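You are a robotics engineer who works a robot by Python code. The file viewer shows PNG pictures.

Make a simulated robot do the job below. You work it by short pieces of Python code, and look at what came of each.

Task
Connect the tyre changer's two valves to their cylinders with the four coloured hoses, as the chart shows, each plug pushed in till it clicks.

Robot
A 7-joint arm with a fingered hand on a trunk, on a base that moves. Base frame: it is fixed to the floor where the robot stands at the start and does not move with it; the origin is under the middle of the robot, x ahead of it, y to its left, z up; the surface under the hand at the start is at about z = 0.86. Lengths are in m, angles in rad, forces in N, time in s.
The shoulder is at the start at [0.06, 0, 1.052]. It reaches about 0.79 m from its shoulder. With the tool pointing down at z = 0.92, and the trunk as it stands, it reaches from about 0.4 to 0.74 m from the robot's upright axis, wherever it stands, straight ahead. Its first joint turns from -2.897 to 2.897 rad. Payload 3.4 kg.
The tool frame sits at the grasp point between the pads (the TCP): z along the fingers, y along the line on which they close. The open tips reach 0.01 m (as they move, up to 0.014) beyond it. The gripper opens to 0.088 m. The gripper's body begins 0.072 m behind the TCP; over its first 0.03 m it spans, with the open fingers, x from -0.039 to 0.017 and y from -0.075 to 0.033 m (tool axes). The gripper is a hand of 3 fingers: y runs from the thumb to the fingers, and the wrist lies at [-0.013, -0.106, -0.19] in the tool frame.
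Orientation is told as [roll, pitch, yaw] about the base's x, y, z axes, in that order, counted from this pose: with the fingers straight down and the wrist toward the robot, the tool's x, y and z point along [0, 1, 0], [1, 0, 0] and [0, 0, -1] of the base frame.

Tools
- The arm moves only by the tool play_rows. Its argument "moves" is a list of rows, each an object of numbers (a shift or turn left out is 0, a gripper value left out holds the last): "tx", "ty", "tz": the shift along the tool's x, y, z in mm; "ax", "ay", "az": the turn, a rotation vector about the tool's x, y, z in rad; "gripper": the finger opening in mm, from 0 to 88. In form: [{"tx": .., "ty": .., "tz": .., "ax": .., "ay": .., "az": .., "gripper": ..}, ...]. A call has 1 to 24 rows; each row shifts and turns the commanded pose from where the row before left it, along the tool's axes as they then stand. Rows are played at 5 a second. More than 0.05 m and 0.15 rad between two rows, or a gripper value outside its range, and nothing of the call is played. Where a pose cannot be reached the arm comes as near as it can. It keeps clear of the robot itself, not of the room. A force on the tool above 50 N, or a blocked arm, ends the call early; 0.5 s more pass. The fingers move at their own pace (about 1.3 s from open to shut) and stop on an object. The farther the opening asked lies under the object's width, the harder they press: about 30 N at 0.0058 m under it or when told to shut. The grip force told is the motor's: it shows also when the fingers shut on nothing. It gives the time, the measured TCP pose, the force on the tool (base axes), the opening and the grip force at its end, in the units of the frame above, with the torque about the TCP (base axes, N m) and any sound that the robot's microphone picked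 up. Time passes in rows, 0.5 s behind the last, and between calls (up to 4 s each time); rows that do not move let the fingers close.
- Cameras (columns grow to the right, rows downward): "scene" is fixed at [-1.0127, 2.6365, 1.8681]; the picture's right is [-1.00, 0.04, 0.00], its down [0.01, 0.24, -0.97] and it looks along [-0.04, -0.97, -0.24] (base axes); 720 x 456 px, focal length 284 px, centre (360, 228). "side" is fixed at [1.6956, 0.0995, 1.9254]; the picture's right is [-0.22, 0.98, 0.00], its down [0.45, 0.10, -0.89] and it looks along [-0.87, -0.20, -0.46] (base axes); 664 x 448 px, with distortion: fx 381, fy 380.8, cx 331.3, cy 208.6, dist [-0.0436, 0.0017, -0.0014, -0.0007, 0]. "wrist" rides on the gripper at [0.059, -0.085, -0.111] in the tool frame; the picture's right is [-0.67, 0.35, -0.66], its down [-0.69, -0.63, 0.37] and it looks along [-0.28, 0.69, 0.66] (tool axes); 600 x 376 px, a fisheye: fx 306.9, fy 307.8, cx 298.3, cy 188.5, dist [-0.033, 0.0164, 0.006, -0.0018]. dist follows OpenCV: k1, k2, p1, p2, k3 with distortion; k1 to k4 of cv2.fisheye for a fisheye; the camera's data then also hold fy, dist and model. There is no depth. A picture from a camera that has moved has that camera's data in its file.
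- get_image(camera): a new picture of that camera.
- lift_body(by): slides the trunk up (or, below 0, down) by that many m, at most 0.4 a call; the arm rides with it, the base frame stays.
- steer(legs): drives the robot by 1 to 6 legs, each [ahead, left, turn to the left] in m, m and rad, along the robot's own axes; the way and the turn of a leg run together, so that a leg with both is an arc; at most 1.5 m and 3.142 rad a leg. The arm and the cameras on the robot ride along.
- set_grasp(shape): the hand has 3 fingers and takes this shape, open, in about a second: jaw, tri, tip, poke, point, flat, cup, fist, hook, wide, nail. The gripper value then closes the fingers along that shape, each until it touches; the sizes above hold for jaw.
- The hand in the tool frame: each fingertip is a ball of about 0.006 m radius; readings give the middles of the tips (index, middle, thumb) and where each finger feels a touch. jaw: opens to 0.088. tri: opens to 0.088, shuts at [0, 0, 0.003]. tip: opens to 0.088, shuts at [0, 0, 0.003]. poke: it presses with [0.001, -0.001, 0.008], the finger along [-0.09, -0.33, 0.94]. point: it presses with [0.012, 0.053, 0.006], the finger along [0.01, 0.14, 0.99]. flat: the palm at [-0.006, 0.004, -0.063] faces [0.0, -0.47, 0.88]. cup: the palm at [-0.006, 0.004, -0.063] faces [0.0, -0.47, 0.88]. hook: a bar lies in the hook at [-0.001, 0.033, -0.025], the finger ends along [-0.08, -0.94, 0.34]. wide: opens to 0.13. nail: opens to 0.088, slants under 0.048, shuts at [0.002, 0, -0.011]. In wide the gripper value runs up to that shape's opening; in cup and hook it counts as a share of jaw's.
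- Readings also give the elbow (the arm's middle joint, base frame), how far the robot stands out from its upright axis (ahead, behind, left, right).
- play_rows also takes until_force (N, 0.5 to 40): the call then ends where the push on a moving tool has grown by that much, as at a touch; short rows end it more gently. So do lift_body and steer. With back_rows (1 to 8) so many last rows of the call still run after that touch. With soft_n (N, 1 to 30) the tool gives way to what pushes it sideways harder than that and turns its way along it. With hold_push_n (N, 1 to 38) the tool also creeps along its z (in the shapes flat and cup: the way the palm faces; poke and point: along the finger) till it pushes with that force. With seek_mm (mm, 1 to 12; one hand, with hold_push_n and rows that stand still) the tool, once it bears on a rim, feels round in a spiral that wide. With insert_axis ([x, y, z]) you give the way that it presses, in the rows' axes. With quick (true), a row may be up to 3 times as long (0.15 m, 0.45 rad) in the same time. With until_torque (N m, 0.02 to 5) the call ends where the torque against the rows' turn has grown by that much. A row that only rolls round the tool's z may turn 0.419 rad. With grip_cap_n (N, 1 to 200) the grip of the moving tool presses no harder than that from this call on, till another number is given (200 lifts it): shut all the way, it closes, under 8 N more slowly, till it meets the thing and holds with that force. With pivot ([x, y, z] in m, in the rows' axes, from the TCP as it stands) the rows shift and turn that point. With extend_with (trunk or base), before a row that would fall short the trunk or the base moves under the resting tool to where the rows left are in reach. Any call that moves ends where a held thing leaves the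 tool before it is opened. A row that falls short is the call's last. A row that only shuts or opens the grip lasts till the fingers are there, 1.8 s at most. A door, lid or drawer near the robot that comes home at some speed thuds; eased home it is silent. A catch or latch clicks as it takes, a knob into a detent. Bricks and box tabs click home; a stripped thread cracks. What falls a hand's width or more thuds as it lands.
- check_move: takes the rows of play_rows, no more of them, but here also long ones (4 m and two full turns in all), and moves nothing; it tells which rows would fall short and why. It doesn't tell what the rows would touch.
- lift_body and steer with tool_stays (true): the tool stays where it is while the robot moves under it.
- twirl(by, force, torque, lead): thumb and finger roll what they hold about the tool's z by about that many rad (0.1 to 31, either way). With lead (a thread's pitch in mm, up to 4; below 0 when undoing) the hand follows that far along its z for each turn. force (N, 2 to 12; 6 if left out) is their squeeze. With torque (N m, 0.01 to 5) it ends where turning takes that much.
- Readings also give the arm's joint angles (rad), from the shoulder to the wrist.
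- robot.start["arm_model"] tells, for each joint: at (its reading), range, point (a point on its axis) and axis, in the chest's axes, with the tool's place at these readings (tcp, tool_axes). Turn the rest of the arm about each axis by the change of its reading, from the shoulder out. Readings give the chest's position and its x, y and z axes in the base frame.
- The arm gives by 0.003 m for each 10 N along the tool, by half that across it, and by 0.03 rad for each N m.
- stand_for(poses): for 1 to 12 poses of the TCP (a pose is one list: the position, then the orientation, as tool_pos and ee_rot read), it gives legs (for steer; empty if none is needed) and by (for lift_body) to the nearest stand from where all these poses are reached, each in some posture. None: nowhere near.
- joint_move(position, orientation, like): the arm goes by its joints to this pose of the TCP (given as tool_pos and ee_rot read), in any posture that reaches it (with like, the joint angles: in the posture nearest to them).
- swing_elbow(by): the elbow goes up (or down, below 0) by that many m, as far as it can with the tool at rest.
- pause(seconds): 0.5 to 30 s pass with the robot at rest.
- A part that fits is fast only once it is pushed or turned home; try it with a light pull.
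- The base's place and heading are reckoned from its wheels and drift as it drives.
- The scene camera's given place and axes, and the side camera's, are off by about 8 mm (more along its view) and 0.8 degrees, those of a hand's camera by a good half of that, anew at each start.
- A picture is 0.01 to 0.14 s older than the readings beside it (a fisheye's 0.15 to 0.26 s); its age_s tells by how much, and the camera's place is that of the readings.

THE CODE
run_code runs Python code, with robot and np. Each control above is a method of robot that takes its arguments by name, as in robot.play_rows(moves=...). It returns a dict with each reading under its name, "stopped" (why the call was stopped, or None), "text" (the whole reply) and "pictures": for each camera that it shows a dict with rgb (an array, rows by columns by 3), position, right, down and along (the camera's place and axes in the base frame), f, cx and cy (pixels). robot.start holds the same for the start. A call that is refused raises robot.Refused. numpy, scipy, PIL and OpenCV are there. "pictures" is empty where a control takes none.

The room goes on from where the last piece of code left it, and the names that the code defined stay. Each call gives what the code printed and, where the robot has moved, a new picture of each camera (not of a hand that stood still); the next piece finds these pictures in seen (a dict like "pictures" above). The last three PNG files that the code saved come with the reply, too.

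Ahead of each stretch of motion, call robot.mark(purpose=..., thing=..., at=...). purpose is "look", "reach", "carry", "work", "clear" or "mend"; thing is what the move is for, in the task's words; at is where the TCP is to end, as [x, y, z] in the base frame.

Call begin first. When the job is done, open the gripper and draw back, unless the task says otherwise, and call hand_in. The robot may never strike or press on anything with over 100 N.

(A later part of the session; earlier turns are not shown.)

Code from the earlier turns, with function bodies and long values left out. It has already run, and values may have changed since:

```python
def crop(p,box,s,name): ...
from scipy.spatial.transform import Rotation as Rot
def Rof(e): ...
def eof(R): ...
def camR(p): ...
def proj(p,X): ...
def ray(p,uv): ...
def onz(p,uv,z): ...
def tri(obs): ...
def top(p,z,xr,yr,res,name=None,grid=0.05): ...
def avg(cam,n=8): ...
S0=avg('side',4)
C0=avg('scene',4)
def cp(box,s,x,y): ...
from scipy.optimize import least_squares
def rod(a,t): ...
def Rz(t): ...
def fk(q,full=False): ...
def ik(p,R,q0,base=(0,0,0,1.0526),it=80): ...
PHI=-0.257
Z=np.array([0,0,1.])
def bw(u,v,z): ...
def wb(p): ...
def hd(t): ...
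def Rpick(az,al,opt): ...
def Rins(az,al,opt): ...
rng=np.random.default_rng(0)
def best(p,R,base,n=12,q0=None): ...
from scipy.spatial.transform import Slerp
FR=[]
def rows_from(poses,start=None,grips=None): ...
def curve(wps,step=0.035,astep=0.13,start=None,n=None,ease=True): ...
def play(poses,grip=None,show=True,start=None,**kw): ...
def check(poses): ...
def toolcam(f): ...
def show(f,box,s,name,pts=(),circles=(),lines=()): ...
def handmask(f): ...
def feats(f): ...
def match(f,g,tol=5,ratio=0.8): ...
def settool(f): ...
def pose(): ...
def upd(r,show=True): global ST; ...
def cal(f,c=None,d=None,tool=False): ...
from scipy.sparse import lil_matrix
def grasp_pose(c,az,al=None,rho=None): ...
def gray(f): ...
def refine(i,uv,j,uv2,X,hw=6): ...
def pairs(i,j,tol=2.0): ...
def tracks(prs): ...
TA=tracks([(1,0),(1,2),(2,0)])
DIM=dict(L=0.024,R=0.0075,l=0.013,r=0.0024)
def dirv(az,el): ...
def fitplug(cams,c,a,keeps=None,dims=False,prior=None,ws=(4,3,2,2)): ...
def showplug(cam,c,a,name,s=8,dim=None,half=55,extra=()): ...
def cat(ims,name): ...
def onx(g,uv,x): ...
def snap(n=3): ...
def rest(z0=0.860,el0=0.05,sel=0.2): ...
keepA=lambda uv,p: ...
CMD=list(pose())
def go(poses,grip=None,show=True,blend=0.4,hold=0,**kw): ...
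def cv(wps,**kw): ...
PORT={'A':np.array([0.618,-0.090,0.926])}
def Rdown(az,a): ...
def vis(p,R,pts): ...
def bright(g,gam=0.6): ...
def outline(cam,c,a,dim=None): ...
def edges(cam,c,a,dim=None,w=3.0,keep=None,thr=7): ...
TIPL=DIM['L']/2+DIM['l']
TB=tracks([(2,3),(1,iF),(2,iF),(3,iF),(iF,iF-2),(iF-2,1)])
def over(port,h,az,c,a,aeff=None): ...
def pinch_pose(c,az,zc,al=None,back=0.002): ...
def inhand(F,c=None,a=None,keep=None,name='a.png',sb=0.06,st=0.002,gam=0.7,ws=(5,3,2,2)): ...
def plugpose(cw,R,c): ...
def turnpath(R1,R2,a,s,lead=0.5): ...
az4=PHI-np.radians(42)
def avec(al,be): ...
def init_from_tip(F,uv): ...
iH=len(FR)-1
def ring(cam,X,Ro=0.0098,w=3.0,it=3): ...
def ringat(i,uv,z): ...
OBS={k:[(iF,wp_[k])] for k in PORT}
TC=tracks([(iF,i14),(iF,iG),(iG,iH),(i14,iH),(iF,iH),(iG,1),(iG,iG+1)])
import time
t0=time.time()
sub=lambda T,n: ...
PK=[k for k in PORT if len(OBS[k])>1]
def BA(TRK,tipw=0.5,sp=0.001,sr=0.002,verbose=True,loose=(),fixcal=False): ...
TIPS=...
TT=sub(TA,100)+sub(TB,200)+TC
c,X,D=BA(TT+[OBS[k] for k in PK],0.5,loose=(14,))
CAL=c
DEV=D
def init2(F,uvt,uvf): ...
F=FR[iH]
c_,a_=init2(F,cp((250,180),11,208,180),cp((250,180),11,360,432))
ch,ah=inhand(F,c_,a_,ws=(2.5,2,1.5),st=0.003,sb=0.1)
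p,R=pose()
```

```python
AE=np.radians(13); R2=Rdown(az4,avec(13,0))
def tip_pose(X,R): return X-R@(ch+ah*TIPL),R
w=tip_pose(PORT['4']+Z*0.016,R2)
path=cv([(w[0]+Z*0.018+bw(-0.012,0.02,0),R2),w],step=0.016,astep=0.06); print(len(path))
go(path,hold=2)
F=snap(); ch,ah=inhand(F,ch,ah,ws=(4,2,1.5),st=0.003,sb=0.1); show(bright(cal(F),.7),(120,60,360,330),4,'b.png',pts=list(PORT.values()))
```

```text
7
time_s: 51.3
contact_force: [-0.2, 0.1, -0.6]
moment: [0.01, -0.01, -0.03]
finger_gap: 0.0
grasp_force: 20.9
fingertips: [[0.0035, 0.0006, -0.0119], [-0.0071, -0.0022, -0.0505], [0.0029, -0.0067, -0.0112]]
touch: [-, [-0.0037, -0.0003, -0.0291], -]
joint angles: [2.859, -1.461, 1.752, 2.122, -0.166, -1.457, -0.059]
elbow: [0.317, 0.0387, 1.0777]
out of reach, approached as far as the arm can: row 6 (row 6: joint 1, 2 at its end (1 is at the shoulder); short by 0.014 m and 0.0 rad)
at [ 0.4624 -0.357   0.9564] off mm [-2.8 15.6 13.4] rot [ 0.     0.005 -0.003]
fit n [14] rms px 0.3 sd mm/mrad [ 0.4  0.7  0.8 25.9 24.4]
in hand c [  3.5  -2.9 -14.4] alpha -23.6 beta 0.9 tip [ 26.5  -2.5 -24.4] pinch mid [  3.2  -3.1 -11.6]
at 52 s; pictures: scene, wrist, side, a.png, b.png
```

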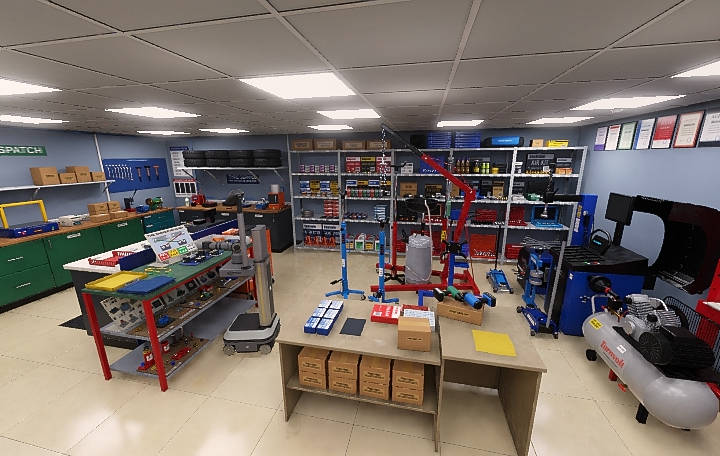

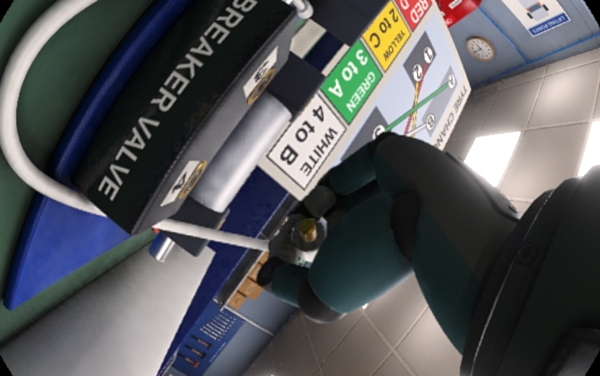

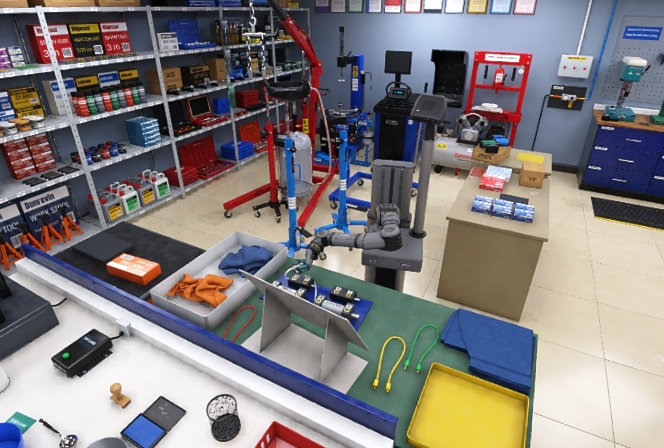

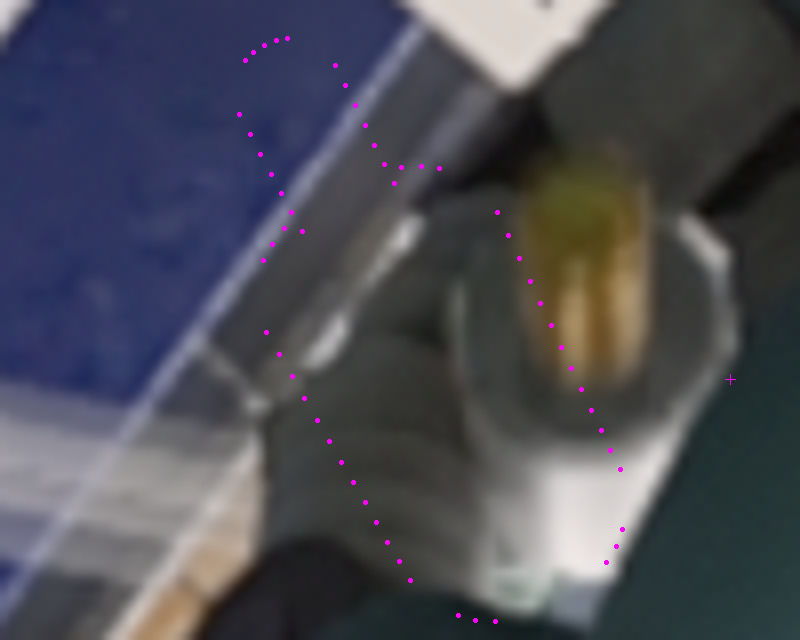

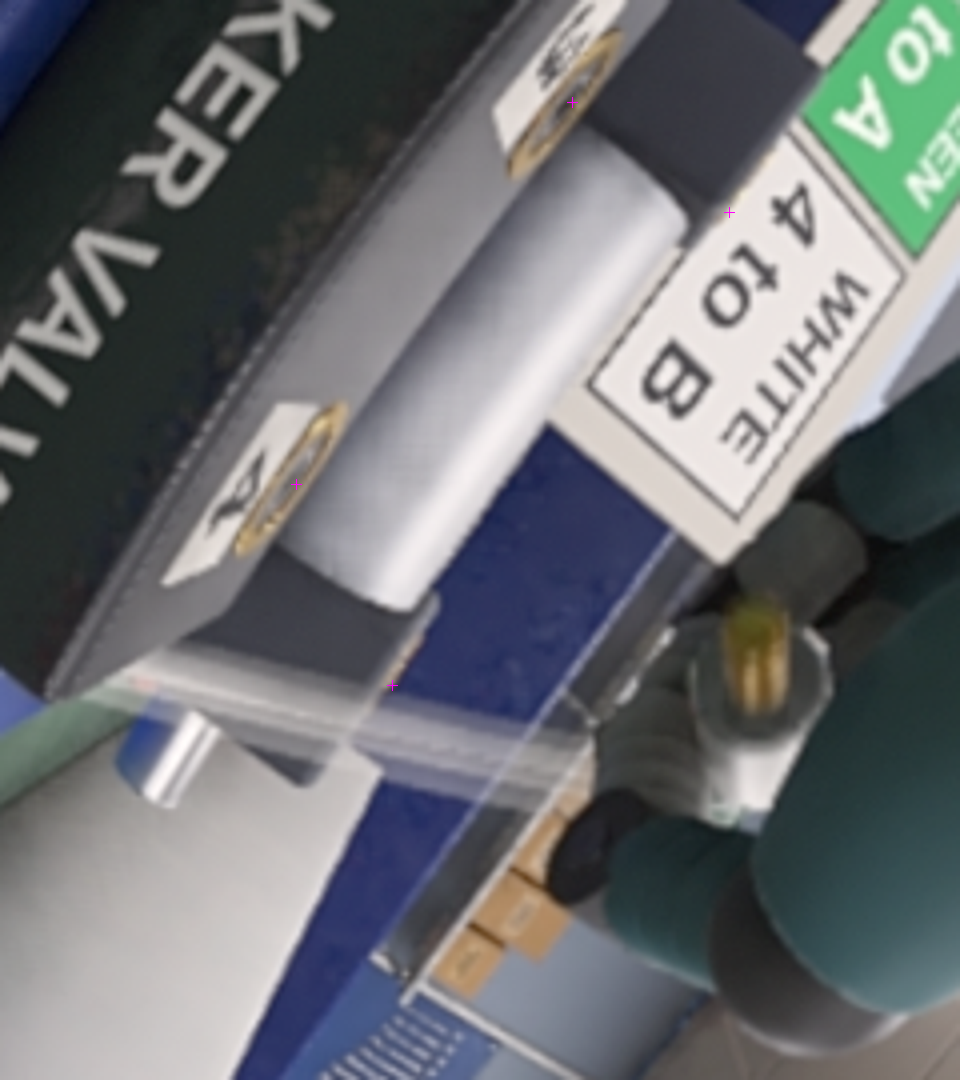

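```python
F=snap(); show(bright(cal(F),.6),(200,150,380,330),6,'a.png'); crop(avg('side',2),(260,225,380,325),9,'b.png'); crop(avg('scene',2),(150,215,250,285),11,'c.png')
```

```text
at 53 s; pictures: a.png, b.png, c.png
```

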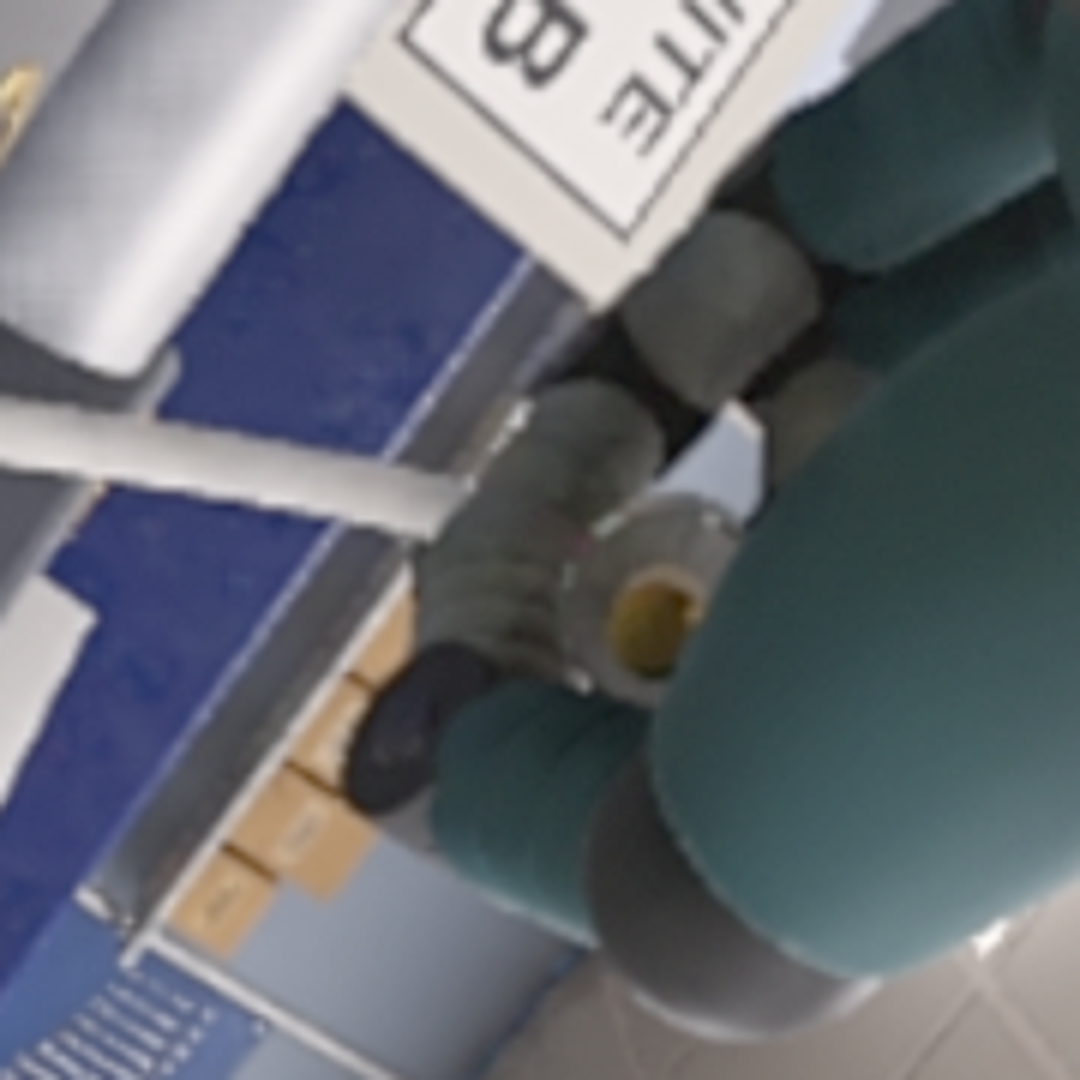

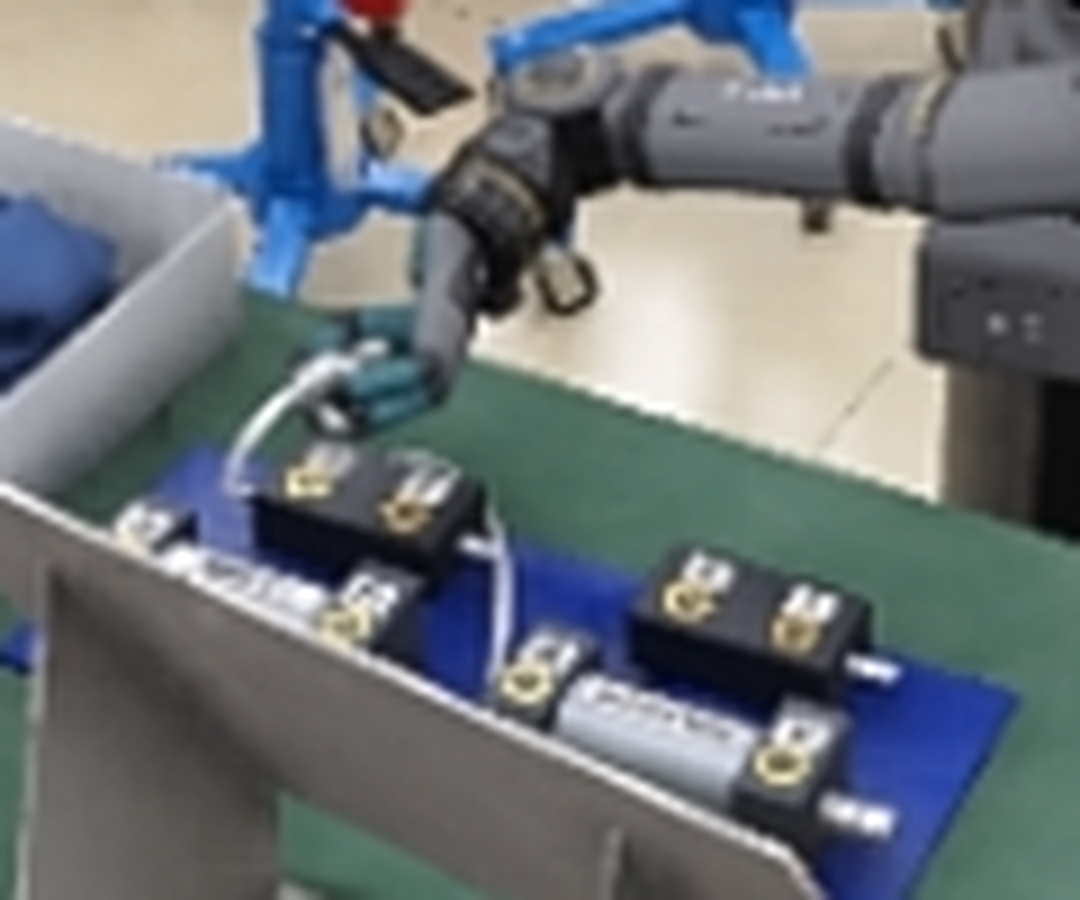

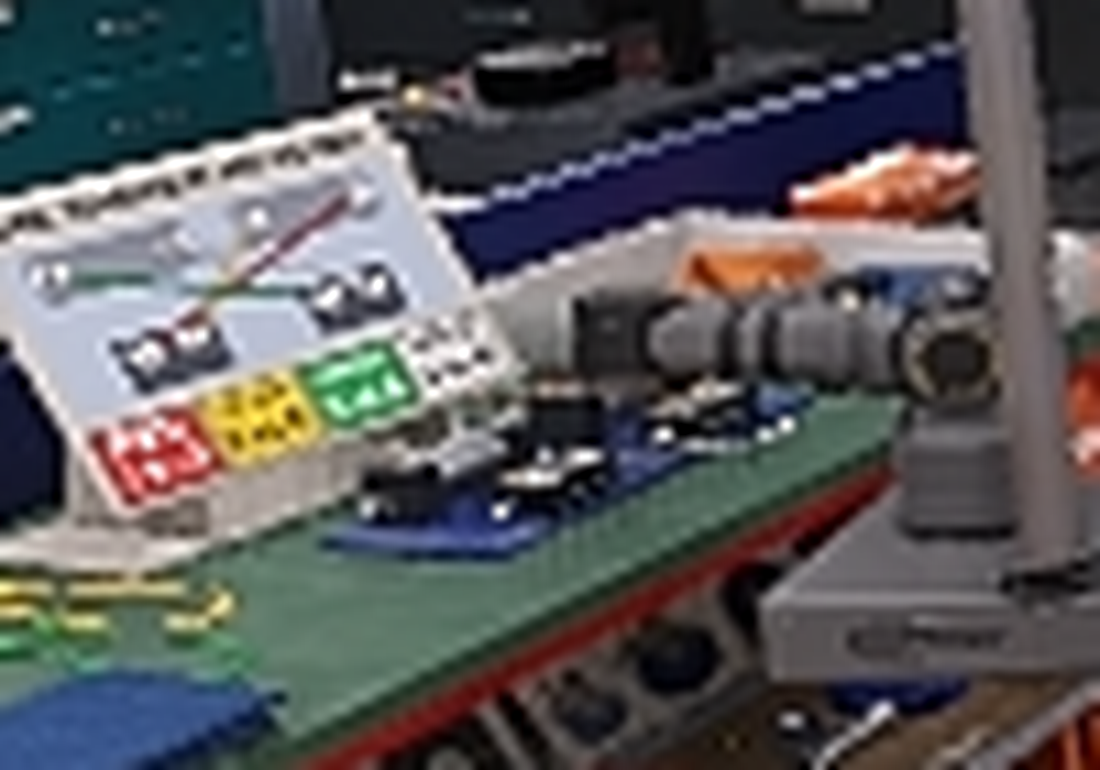

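```python
top(S0,0.0,(-1.3,0.5),(-1.3,1.0),0.002,'a.png',grid=0.1)
top(C0,0.0,(-1.3,0.7),(-1.3,1.0),0.002,'b.png',grid=0.1)
for nm,uv in (('jack castor',cp((200,240),5,613,98)),('jack castor2',cp((200,240),5,752,52)),('table corner',cp((330,80),4,428,868)),('table front',np.array([517.,317]))):
    q=onz(S0,uv,0); print(nm,np.round(q,3),np.round(wb(q),3))
```

```text
jack castor [-0.969 -0.587  0.   ] [-0.788 -0.814  0.   ]
jack castor2 [-1.166 -0.376 -0.   ] [-1.032 -0.66  -0.   ]
table corner [-0.679  0.384  0.   ] [-0.755  0.199  0.   ]
table front [-0.573  0.948  0.   ] [-0.795  0.771  0.   ]
at 53 s; pictures: a.png, b.png
```

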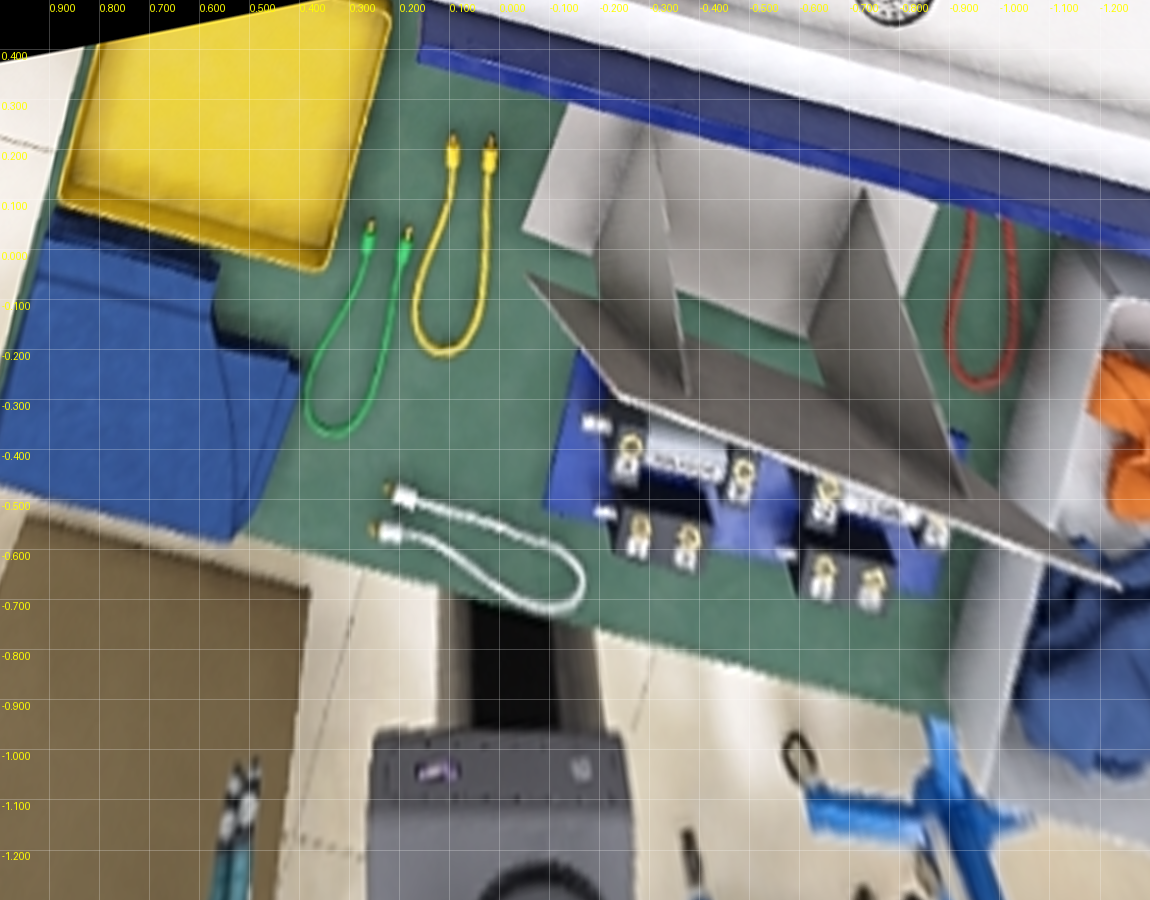

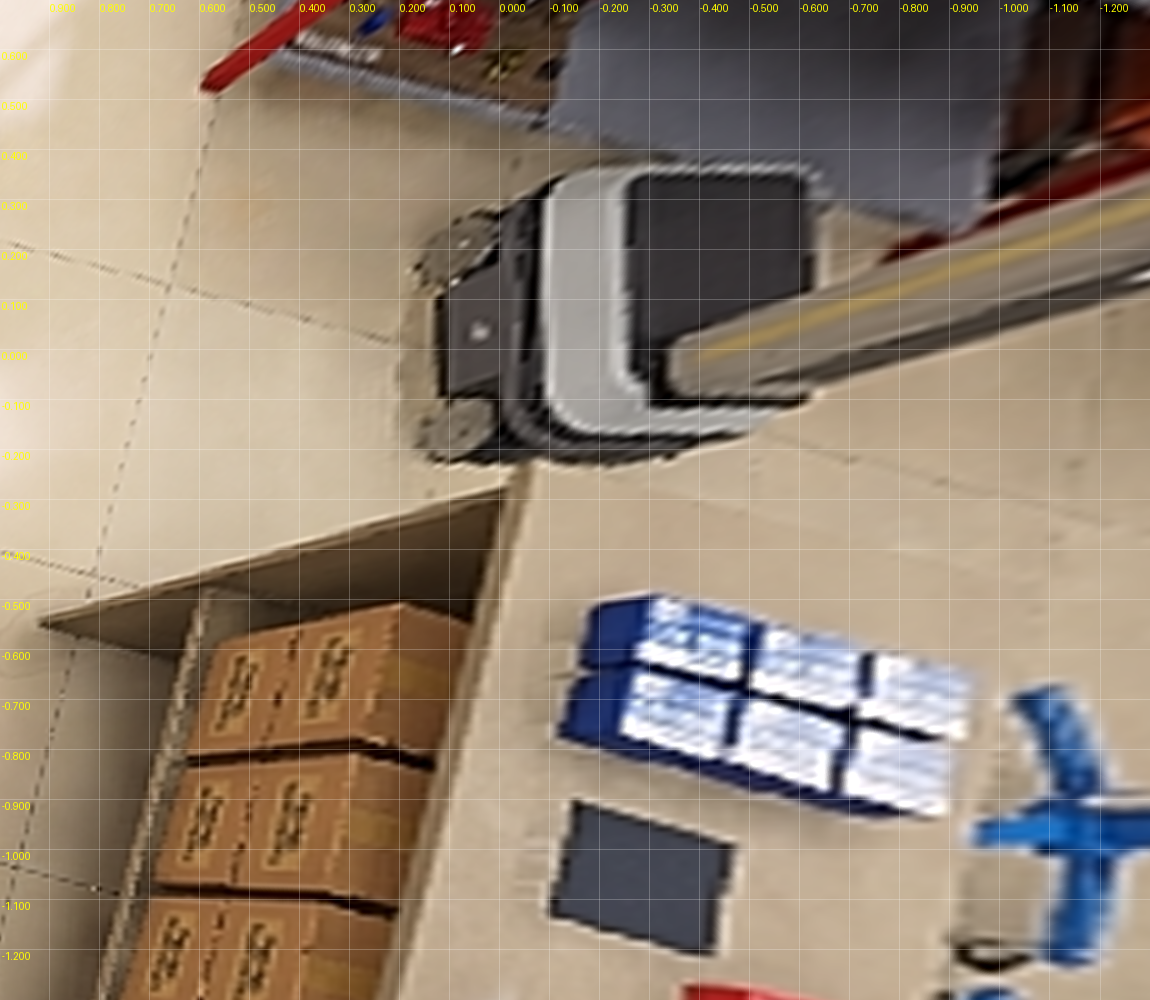

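```python
robot.mark(purpose='mend',thing='white hose: set the slipped plug down on the open bench',at=bw(0.42,-0.19,0.88).tolist())
upd(robot.steer(legs=[[-0.0967,0.0254,0.0]]))
F=snap(); CMD[:]=pose(); print(wb(CMD[0])); crop(bright(F,.7),(0,0,600,376),2,'a.png'); crop(avg('side',2),(260,215,380,315),9,'b.png')
```

```text
time_s: 55.4
tool_pos: [0.3657, -0.3296, 0.9555]
ee_rot: [-1.344, 0.003, 0.578]
contact_force: [0.3, -0.8, 0.1]
moment: [-0.02, 0.03, 0.02]
finger_gap: 0.0
grasp_force: 19.6
fingertips: [[0.0038, 0.0021, -0.0112], [-0.0071, -0.0022, -0.0505], [0.004, -0.0055, -0.0105]]
touch: [-, [-0.0048, -0.0052, -0.0306], [0.0001, -0.0204, -0.027]]
joint angles: [2.859, -1.459, 1.752, 2.122, -0.164, -1.457, -0.061]
elbow: [0.2199, 0.0654, 1.0799]
robot x, y, heading: [-0.098, 0.0255, 0.006]
chest position: [-0.0985, 0.0262, 1.0538]
stopped in leg 1: the held thing left the tool; the commanded pose is now the measured one
[ 0.43781319 -0.22756759  0.95782076]
at 55 s; pictures: scene, wrist, side, a.png, b.png
```

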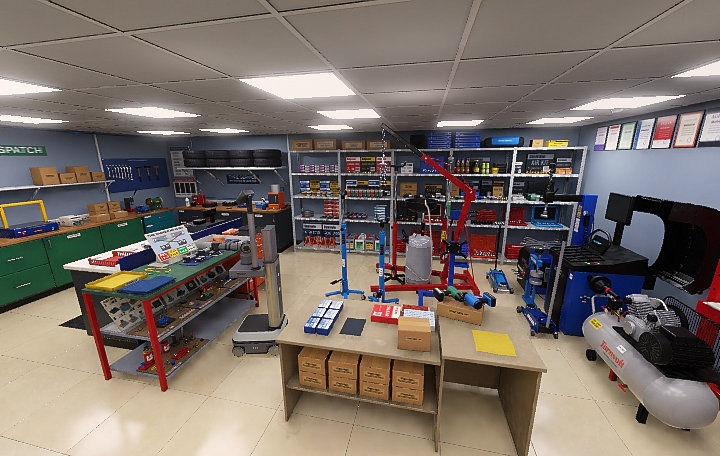

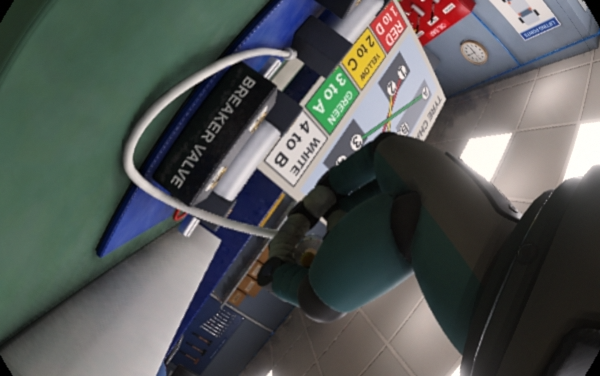

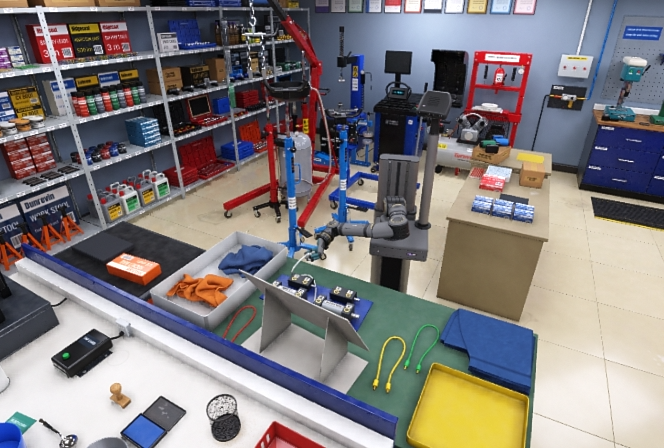

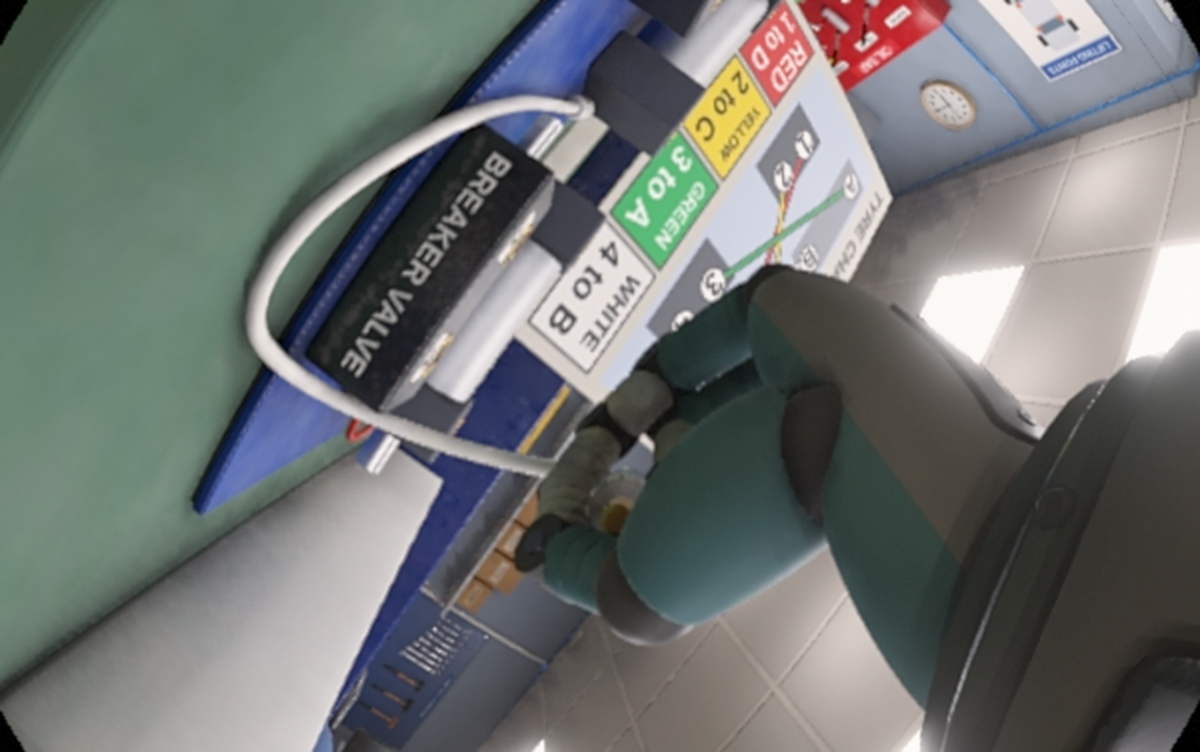

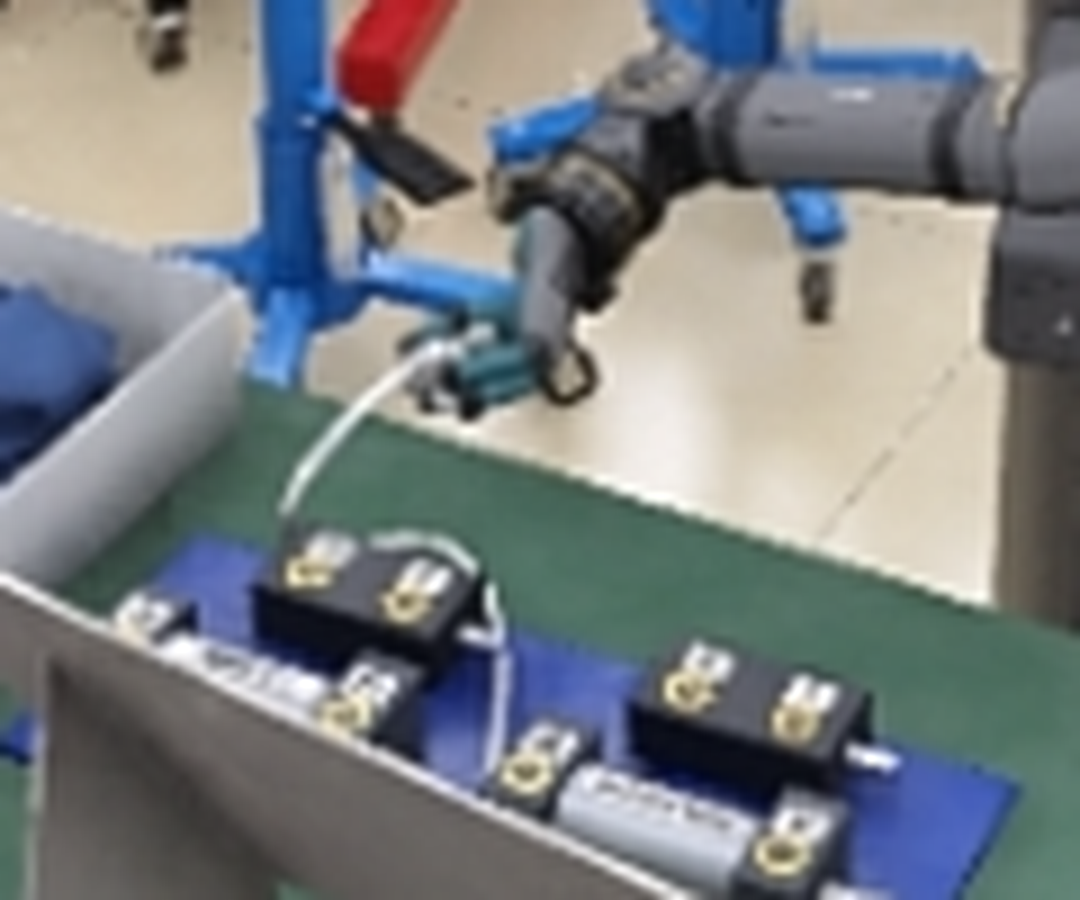

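```python
Rt=Rpick(PHI+np.radians(92),np.radians(5),2); p,R=CMD
sl=Slerp([0,1],Rot.from_matrix([R,Rt]))
wps=[(bw(0.43,-0.16,0.935),sl(0.3).as_matrix()),(bw(0.422,-0.09,0.9),sl(0.65).as_matrix()),(bw(0.418,-0.02,0.868),Rt)]
path=cv(wps,step=0.02,astep=0.1); print(len(path))
for w in wps: print('cam',np.round(wb(w[0]+w[1]@[0.063,-0.095,-0.121]),3))
r=robot.check_move(moves=rows_from(path,tuple(CMD))); print(r['text'])
if 'every row is in reach' in r['text']:
    go(path,hold=1)
    F=snap(); crop(bright(F,.8),(0,0,600,376),2,'a.png'); crop(avg('side',2),(270,225,390,325),9,'b.png')
```

```text
18
cam [ 0.273 -0.106  0.946]
cam [ 0.289 -0.021  0.972]
cam [0.321 0.029 0.994]
every row is in reach
fingertips at the last pose, as now bent (base frame): [[0.401, -0.121, 0.877], [0.395, -0.134, 0.915], [0.394, -0.119, 0.877]]
time_s: 59.6
contact_force: [0.1, -0.6, 0.0]
moment: [0.01, 0.01, 0.01]
finger_gap: 0.0
grasp_force: 29.4
fingertips: [[0.0038, 0.0022, -0.0108], [-0.0071, -0.0022, -0.0505], [0.0045, -0.0054, -0.0112]]
joint angles: [2.632, -0.824, 2.019, 2.026, -1.353, -0.763, 1.696]
elbow: [0.1548, 0.0943, 1.2201]
at [ 0.3993 -0.1238  0.8679] off mm [ 0.2  1.8 -0.1] rot [ 0.     0.004 -0.004]
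at 62 s; pictures: scene, wrist, side, a.png, b.png
```

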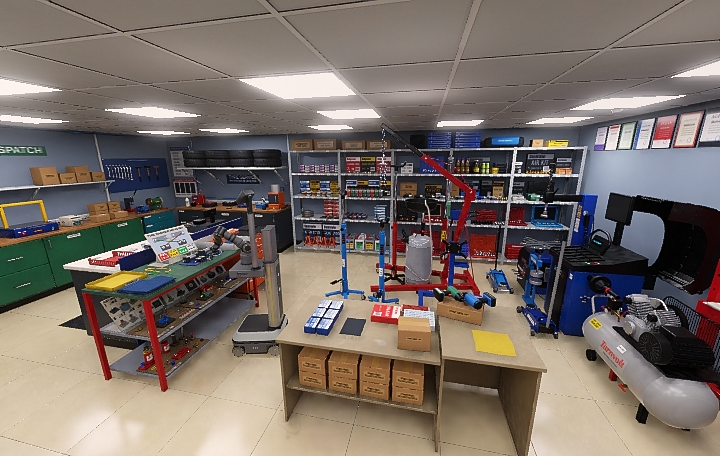

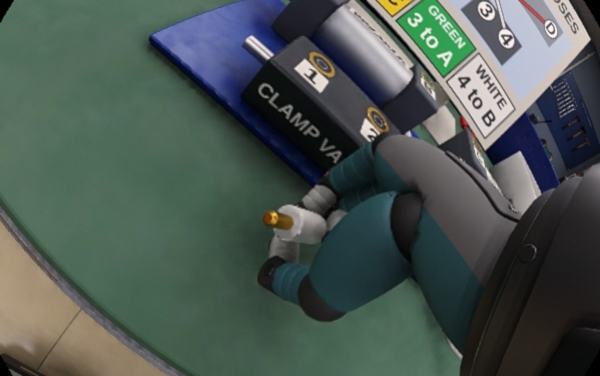

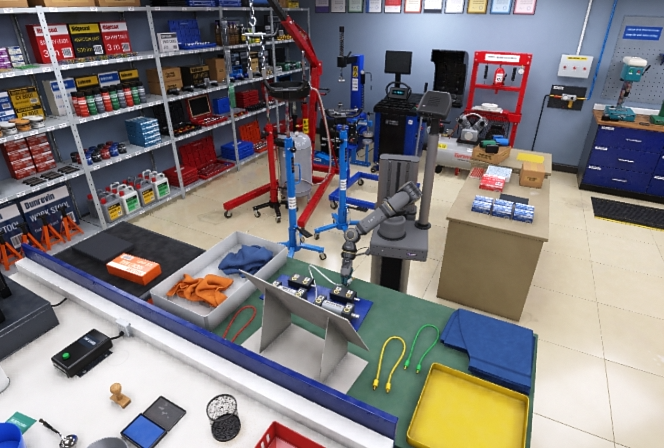

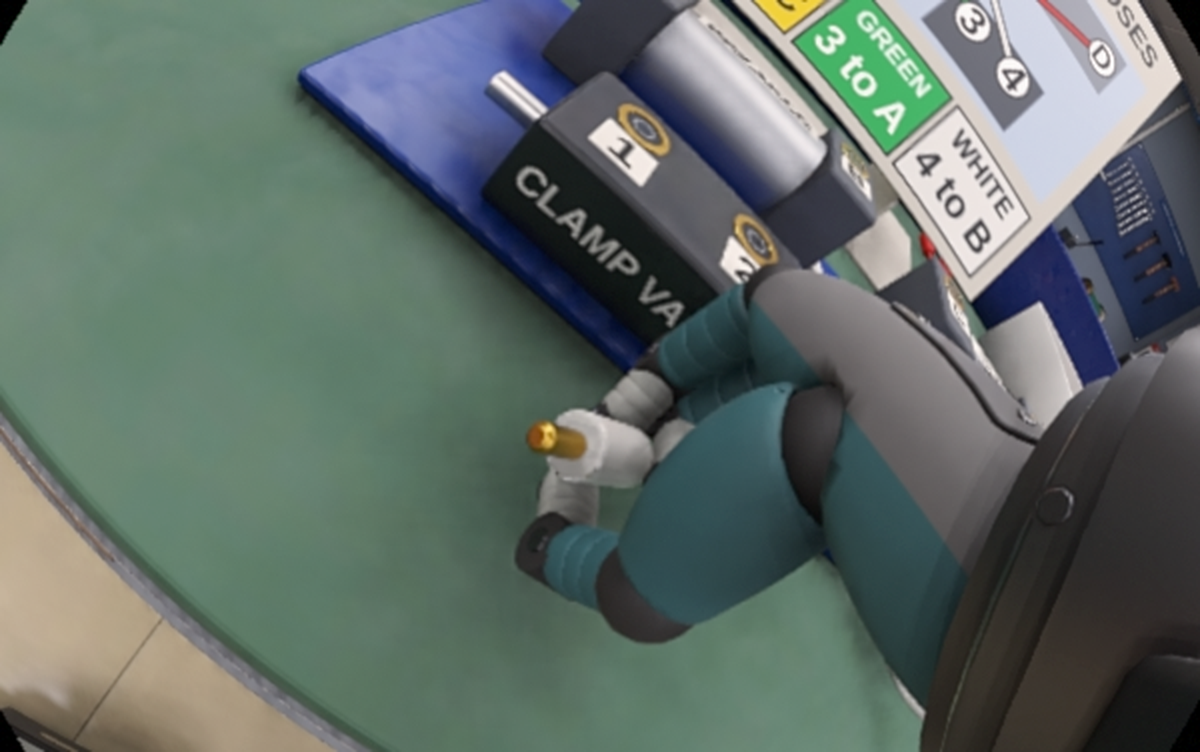

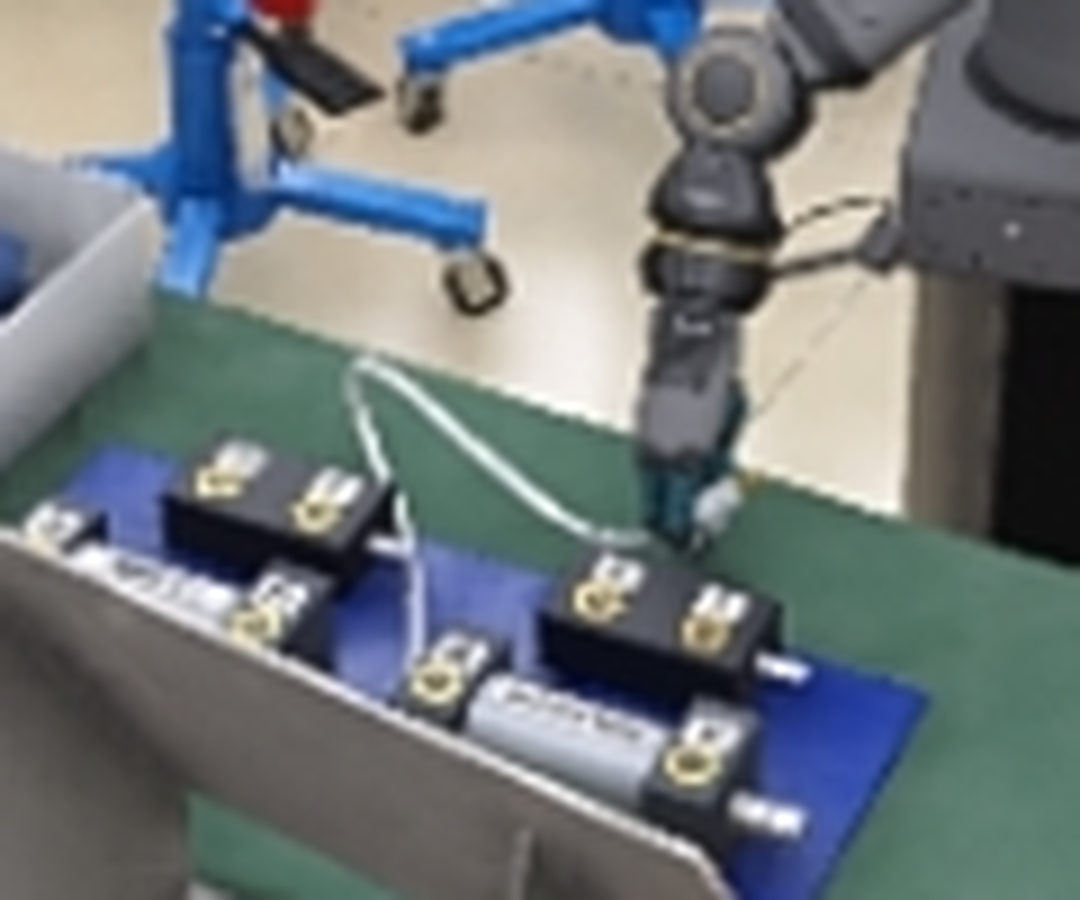

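```python
p,R=CMD
go([(p-Z*0.005,R),(p-Z*0.005,R),(p-Z*0.005,R)]+curve([(p+Z*0.05,R)],start=(p-Z*0.005,R),step=0.018),grip=28,show=False)
upd(robot.set_grasp(shape='jaw'),False)
F=snap(); crop(F,(0,0,600,376),2,'a.png'); crop(avg('side',2),(270,225,390,325),9,'b.png')
```

```text
at [ 0.3991 -0.1232  0.9165] off mm [-0.2  1.7 -1.5] rot [ 0.001  0.002 -0.002]
at 67 s; pictures: scene, wrist, side, a.png, b.png
```

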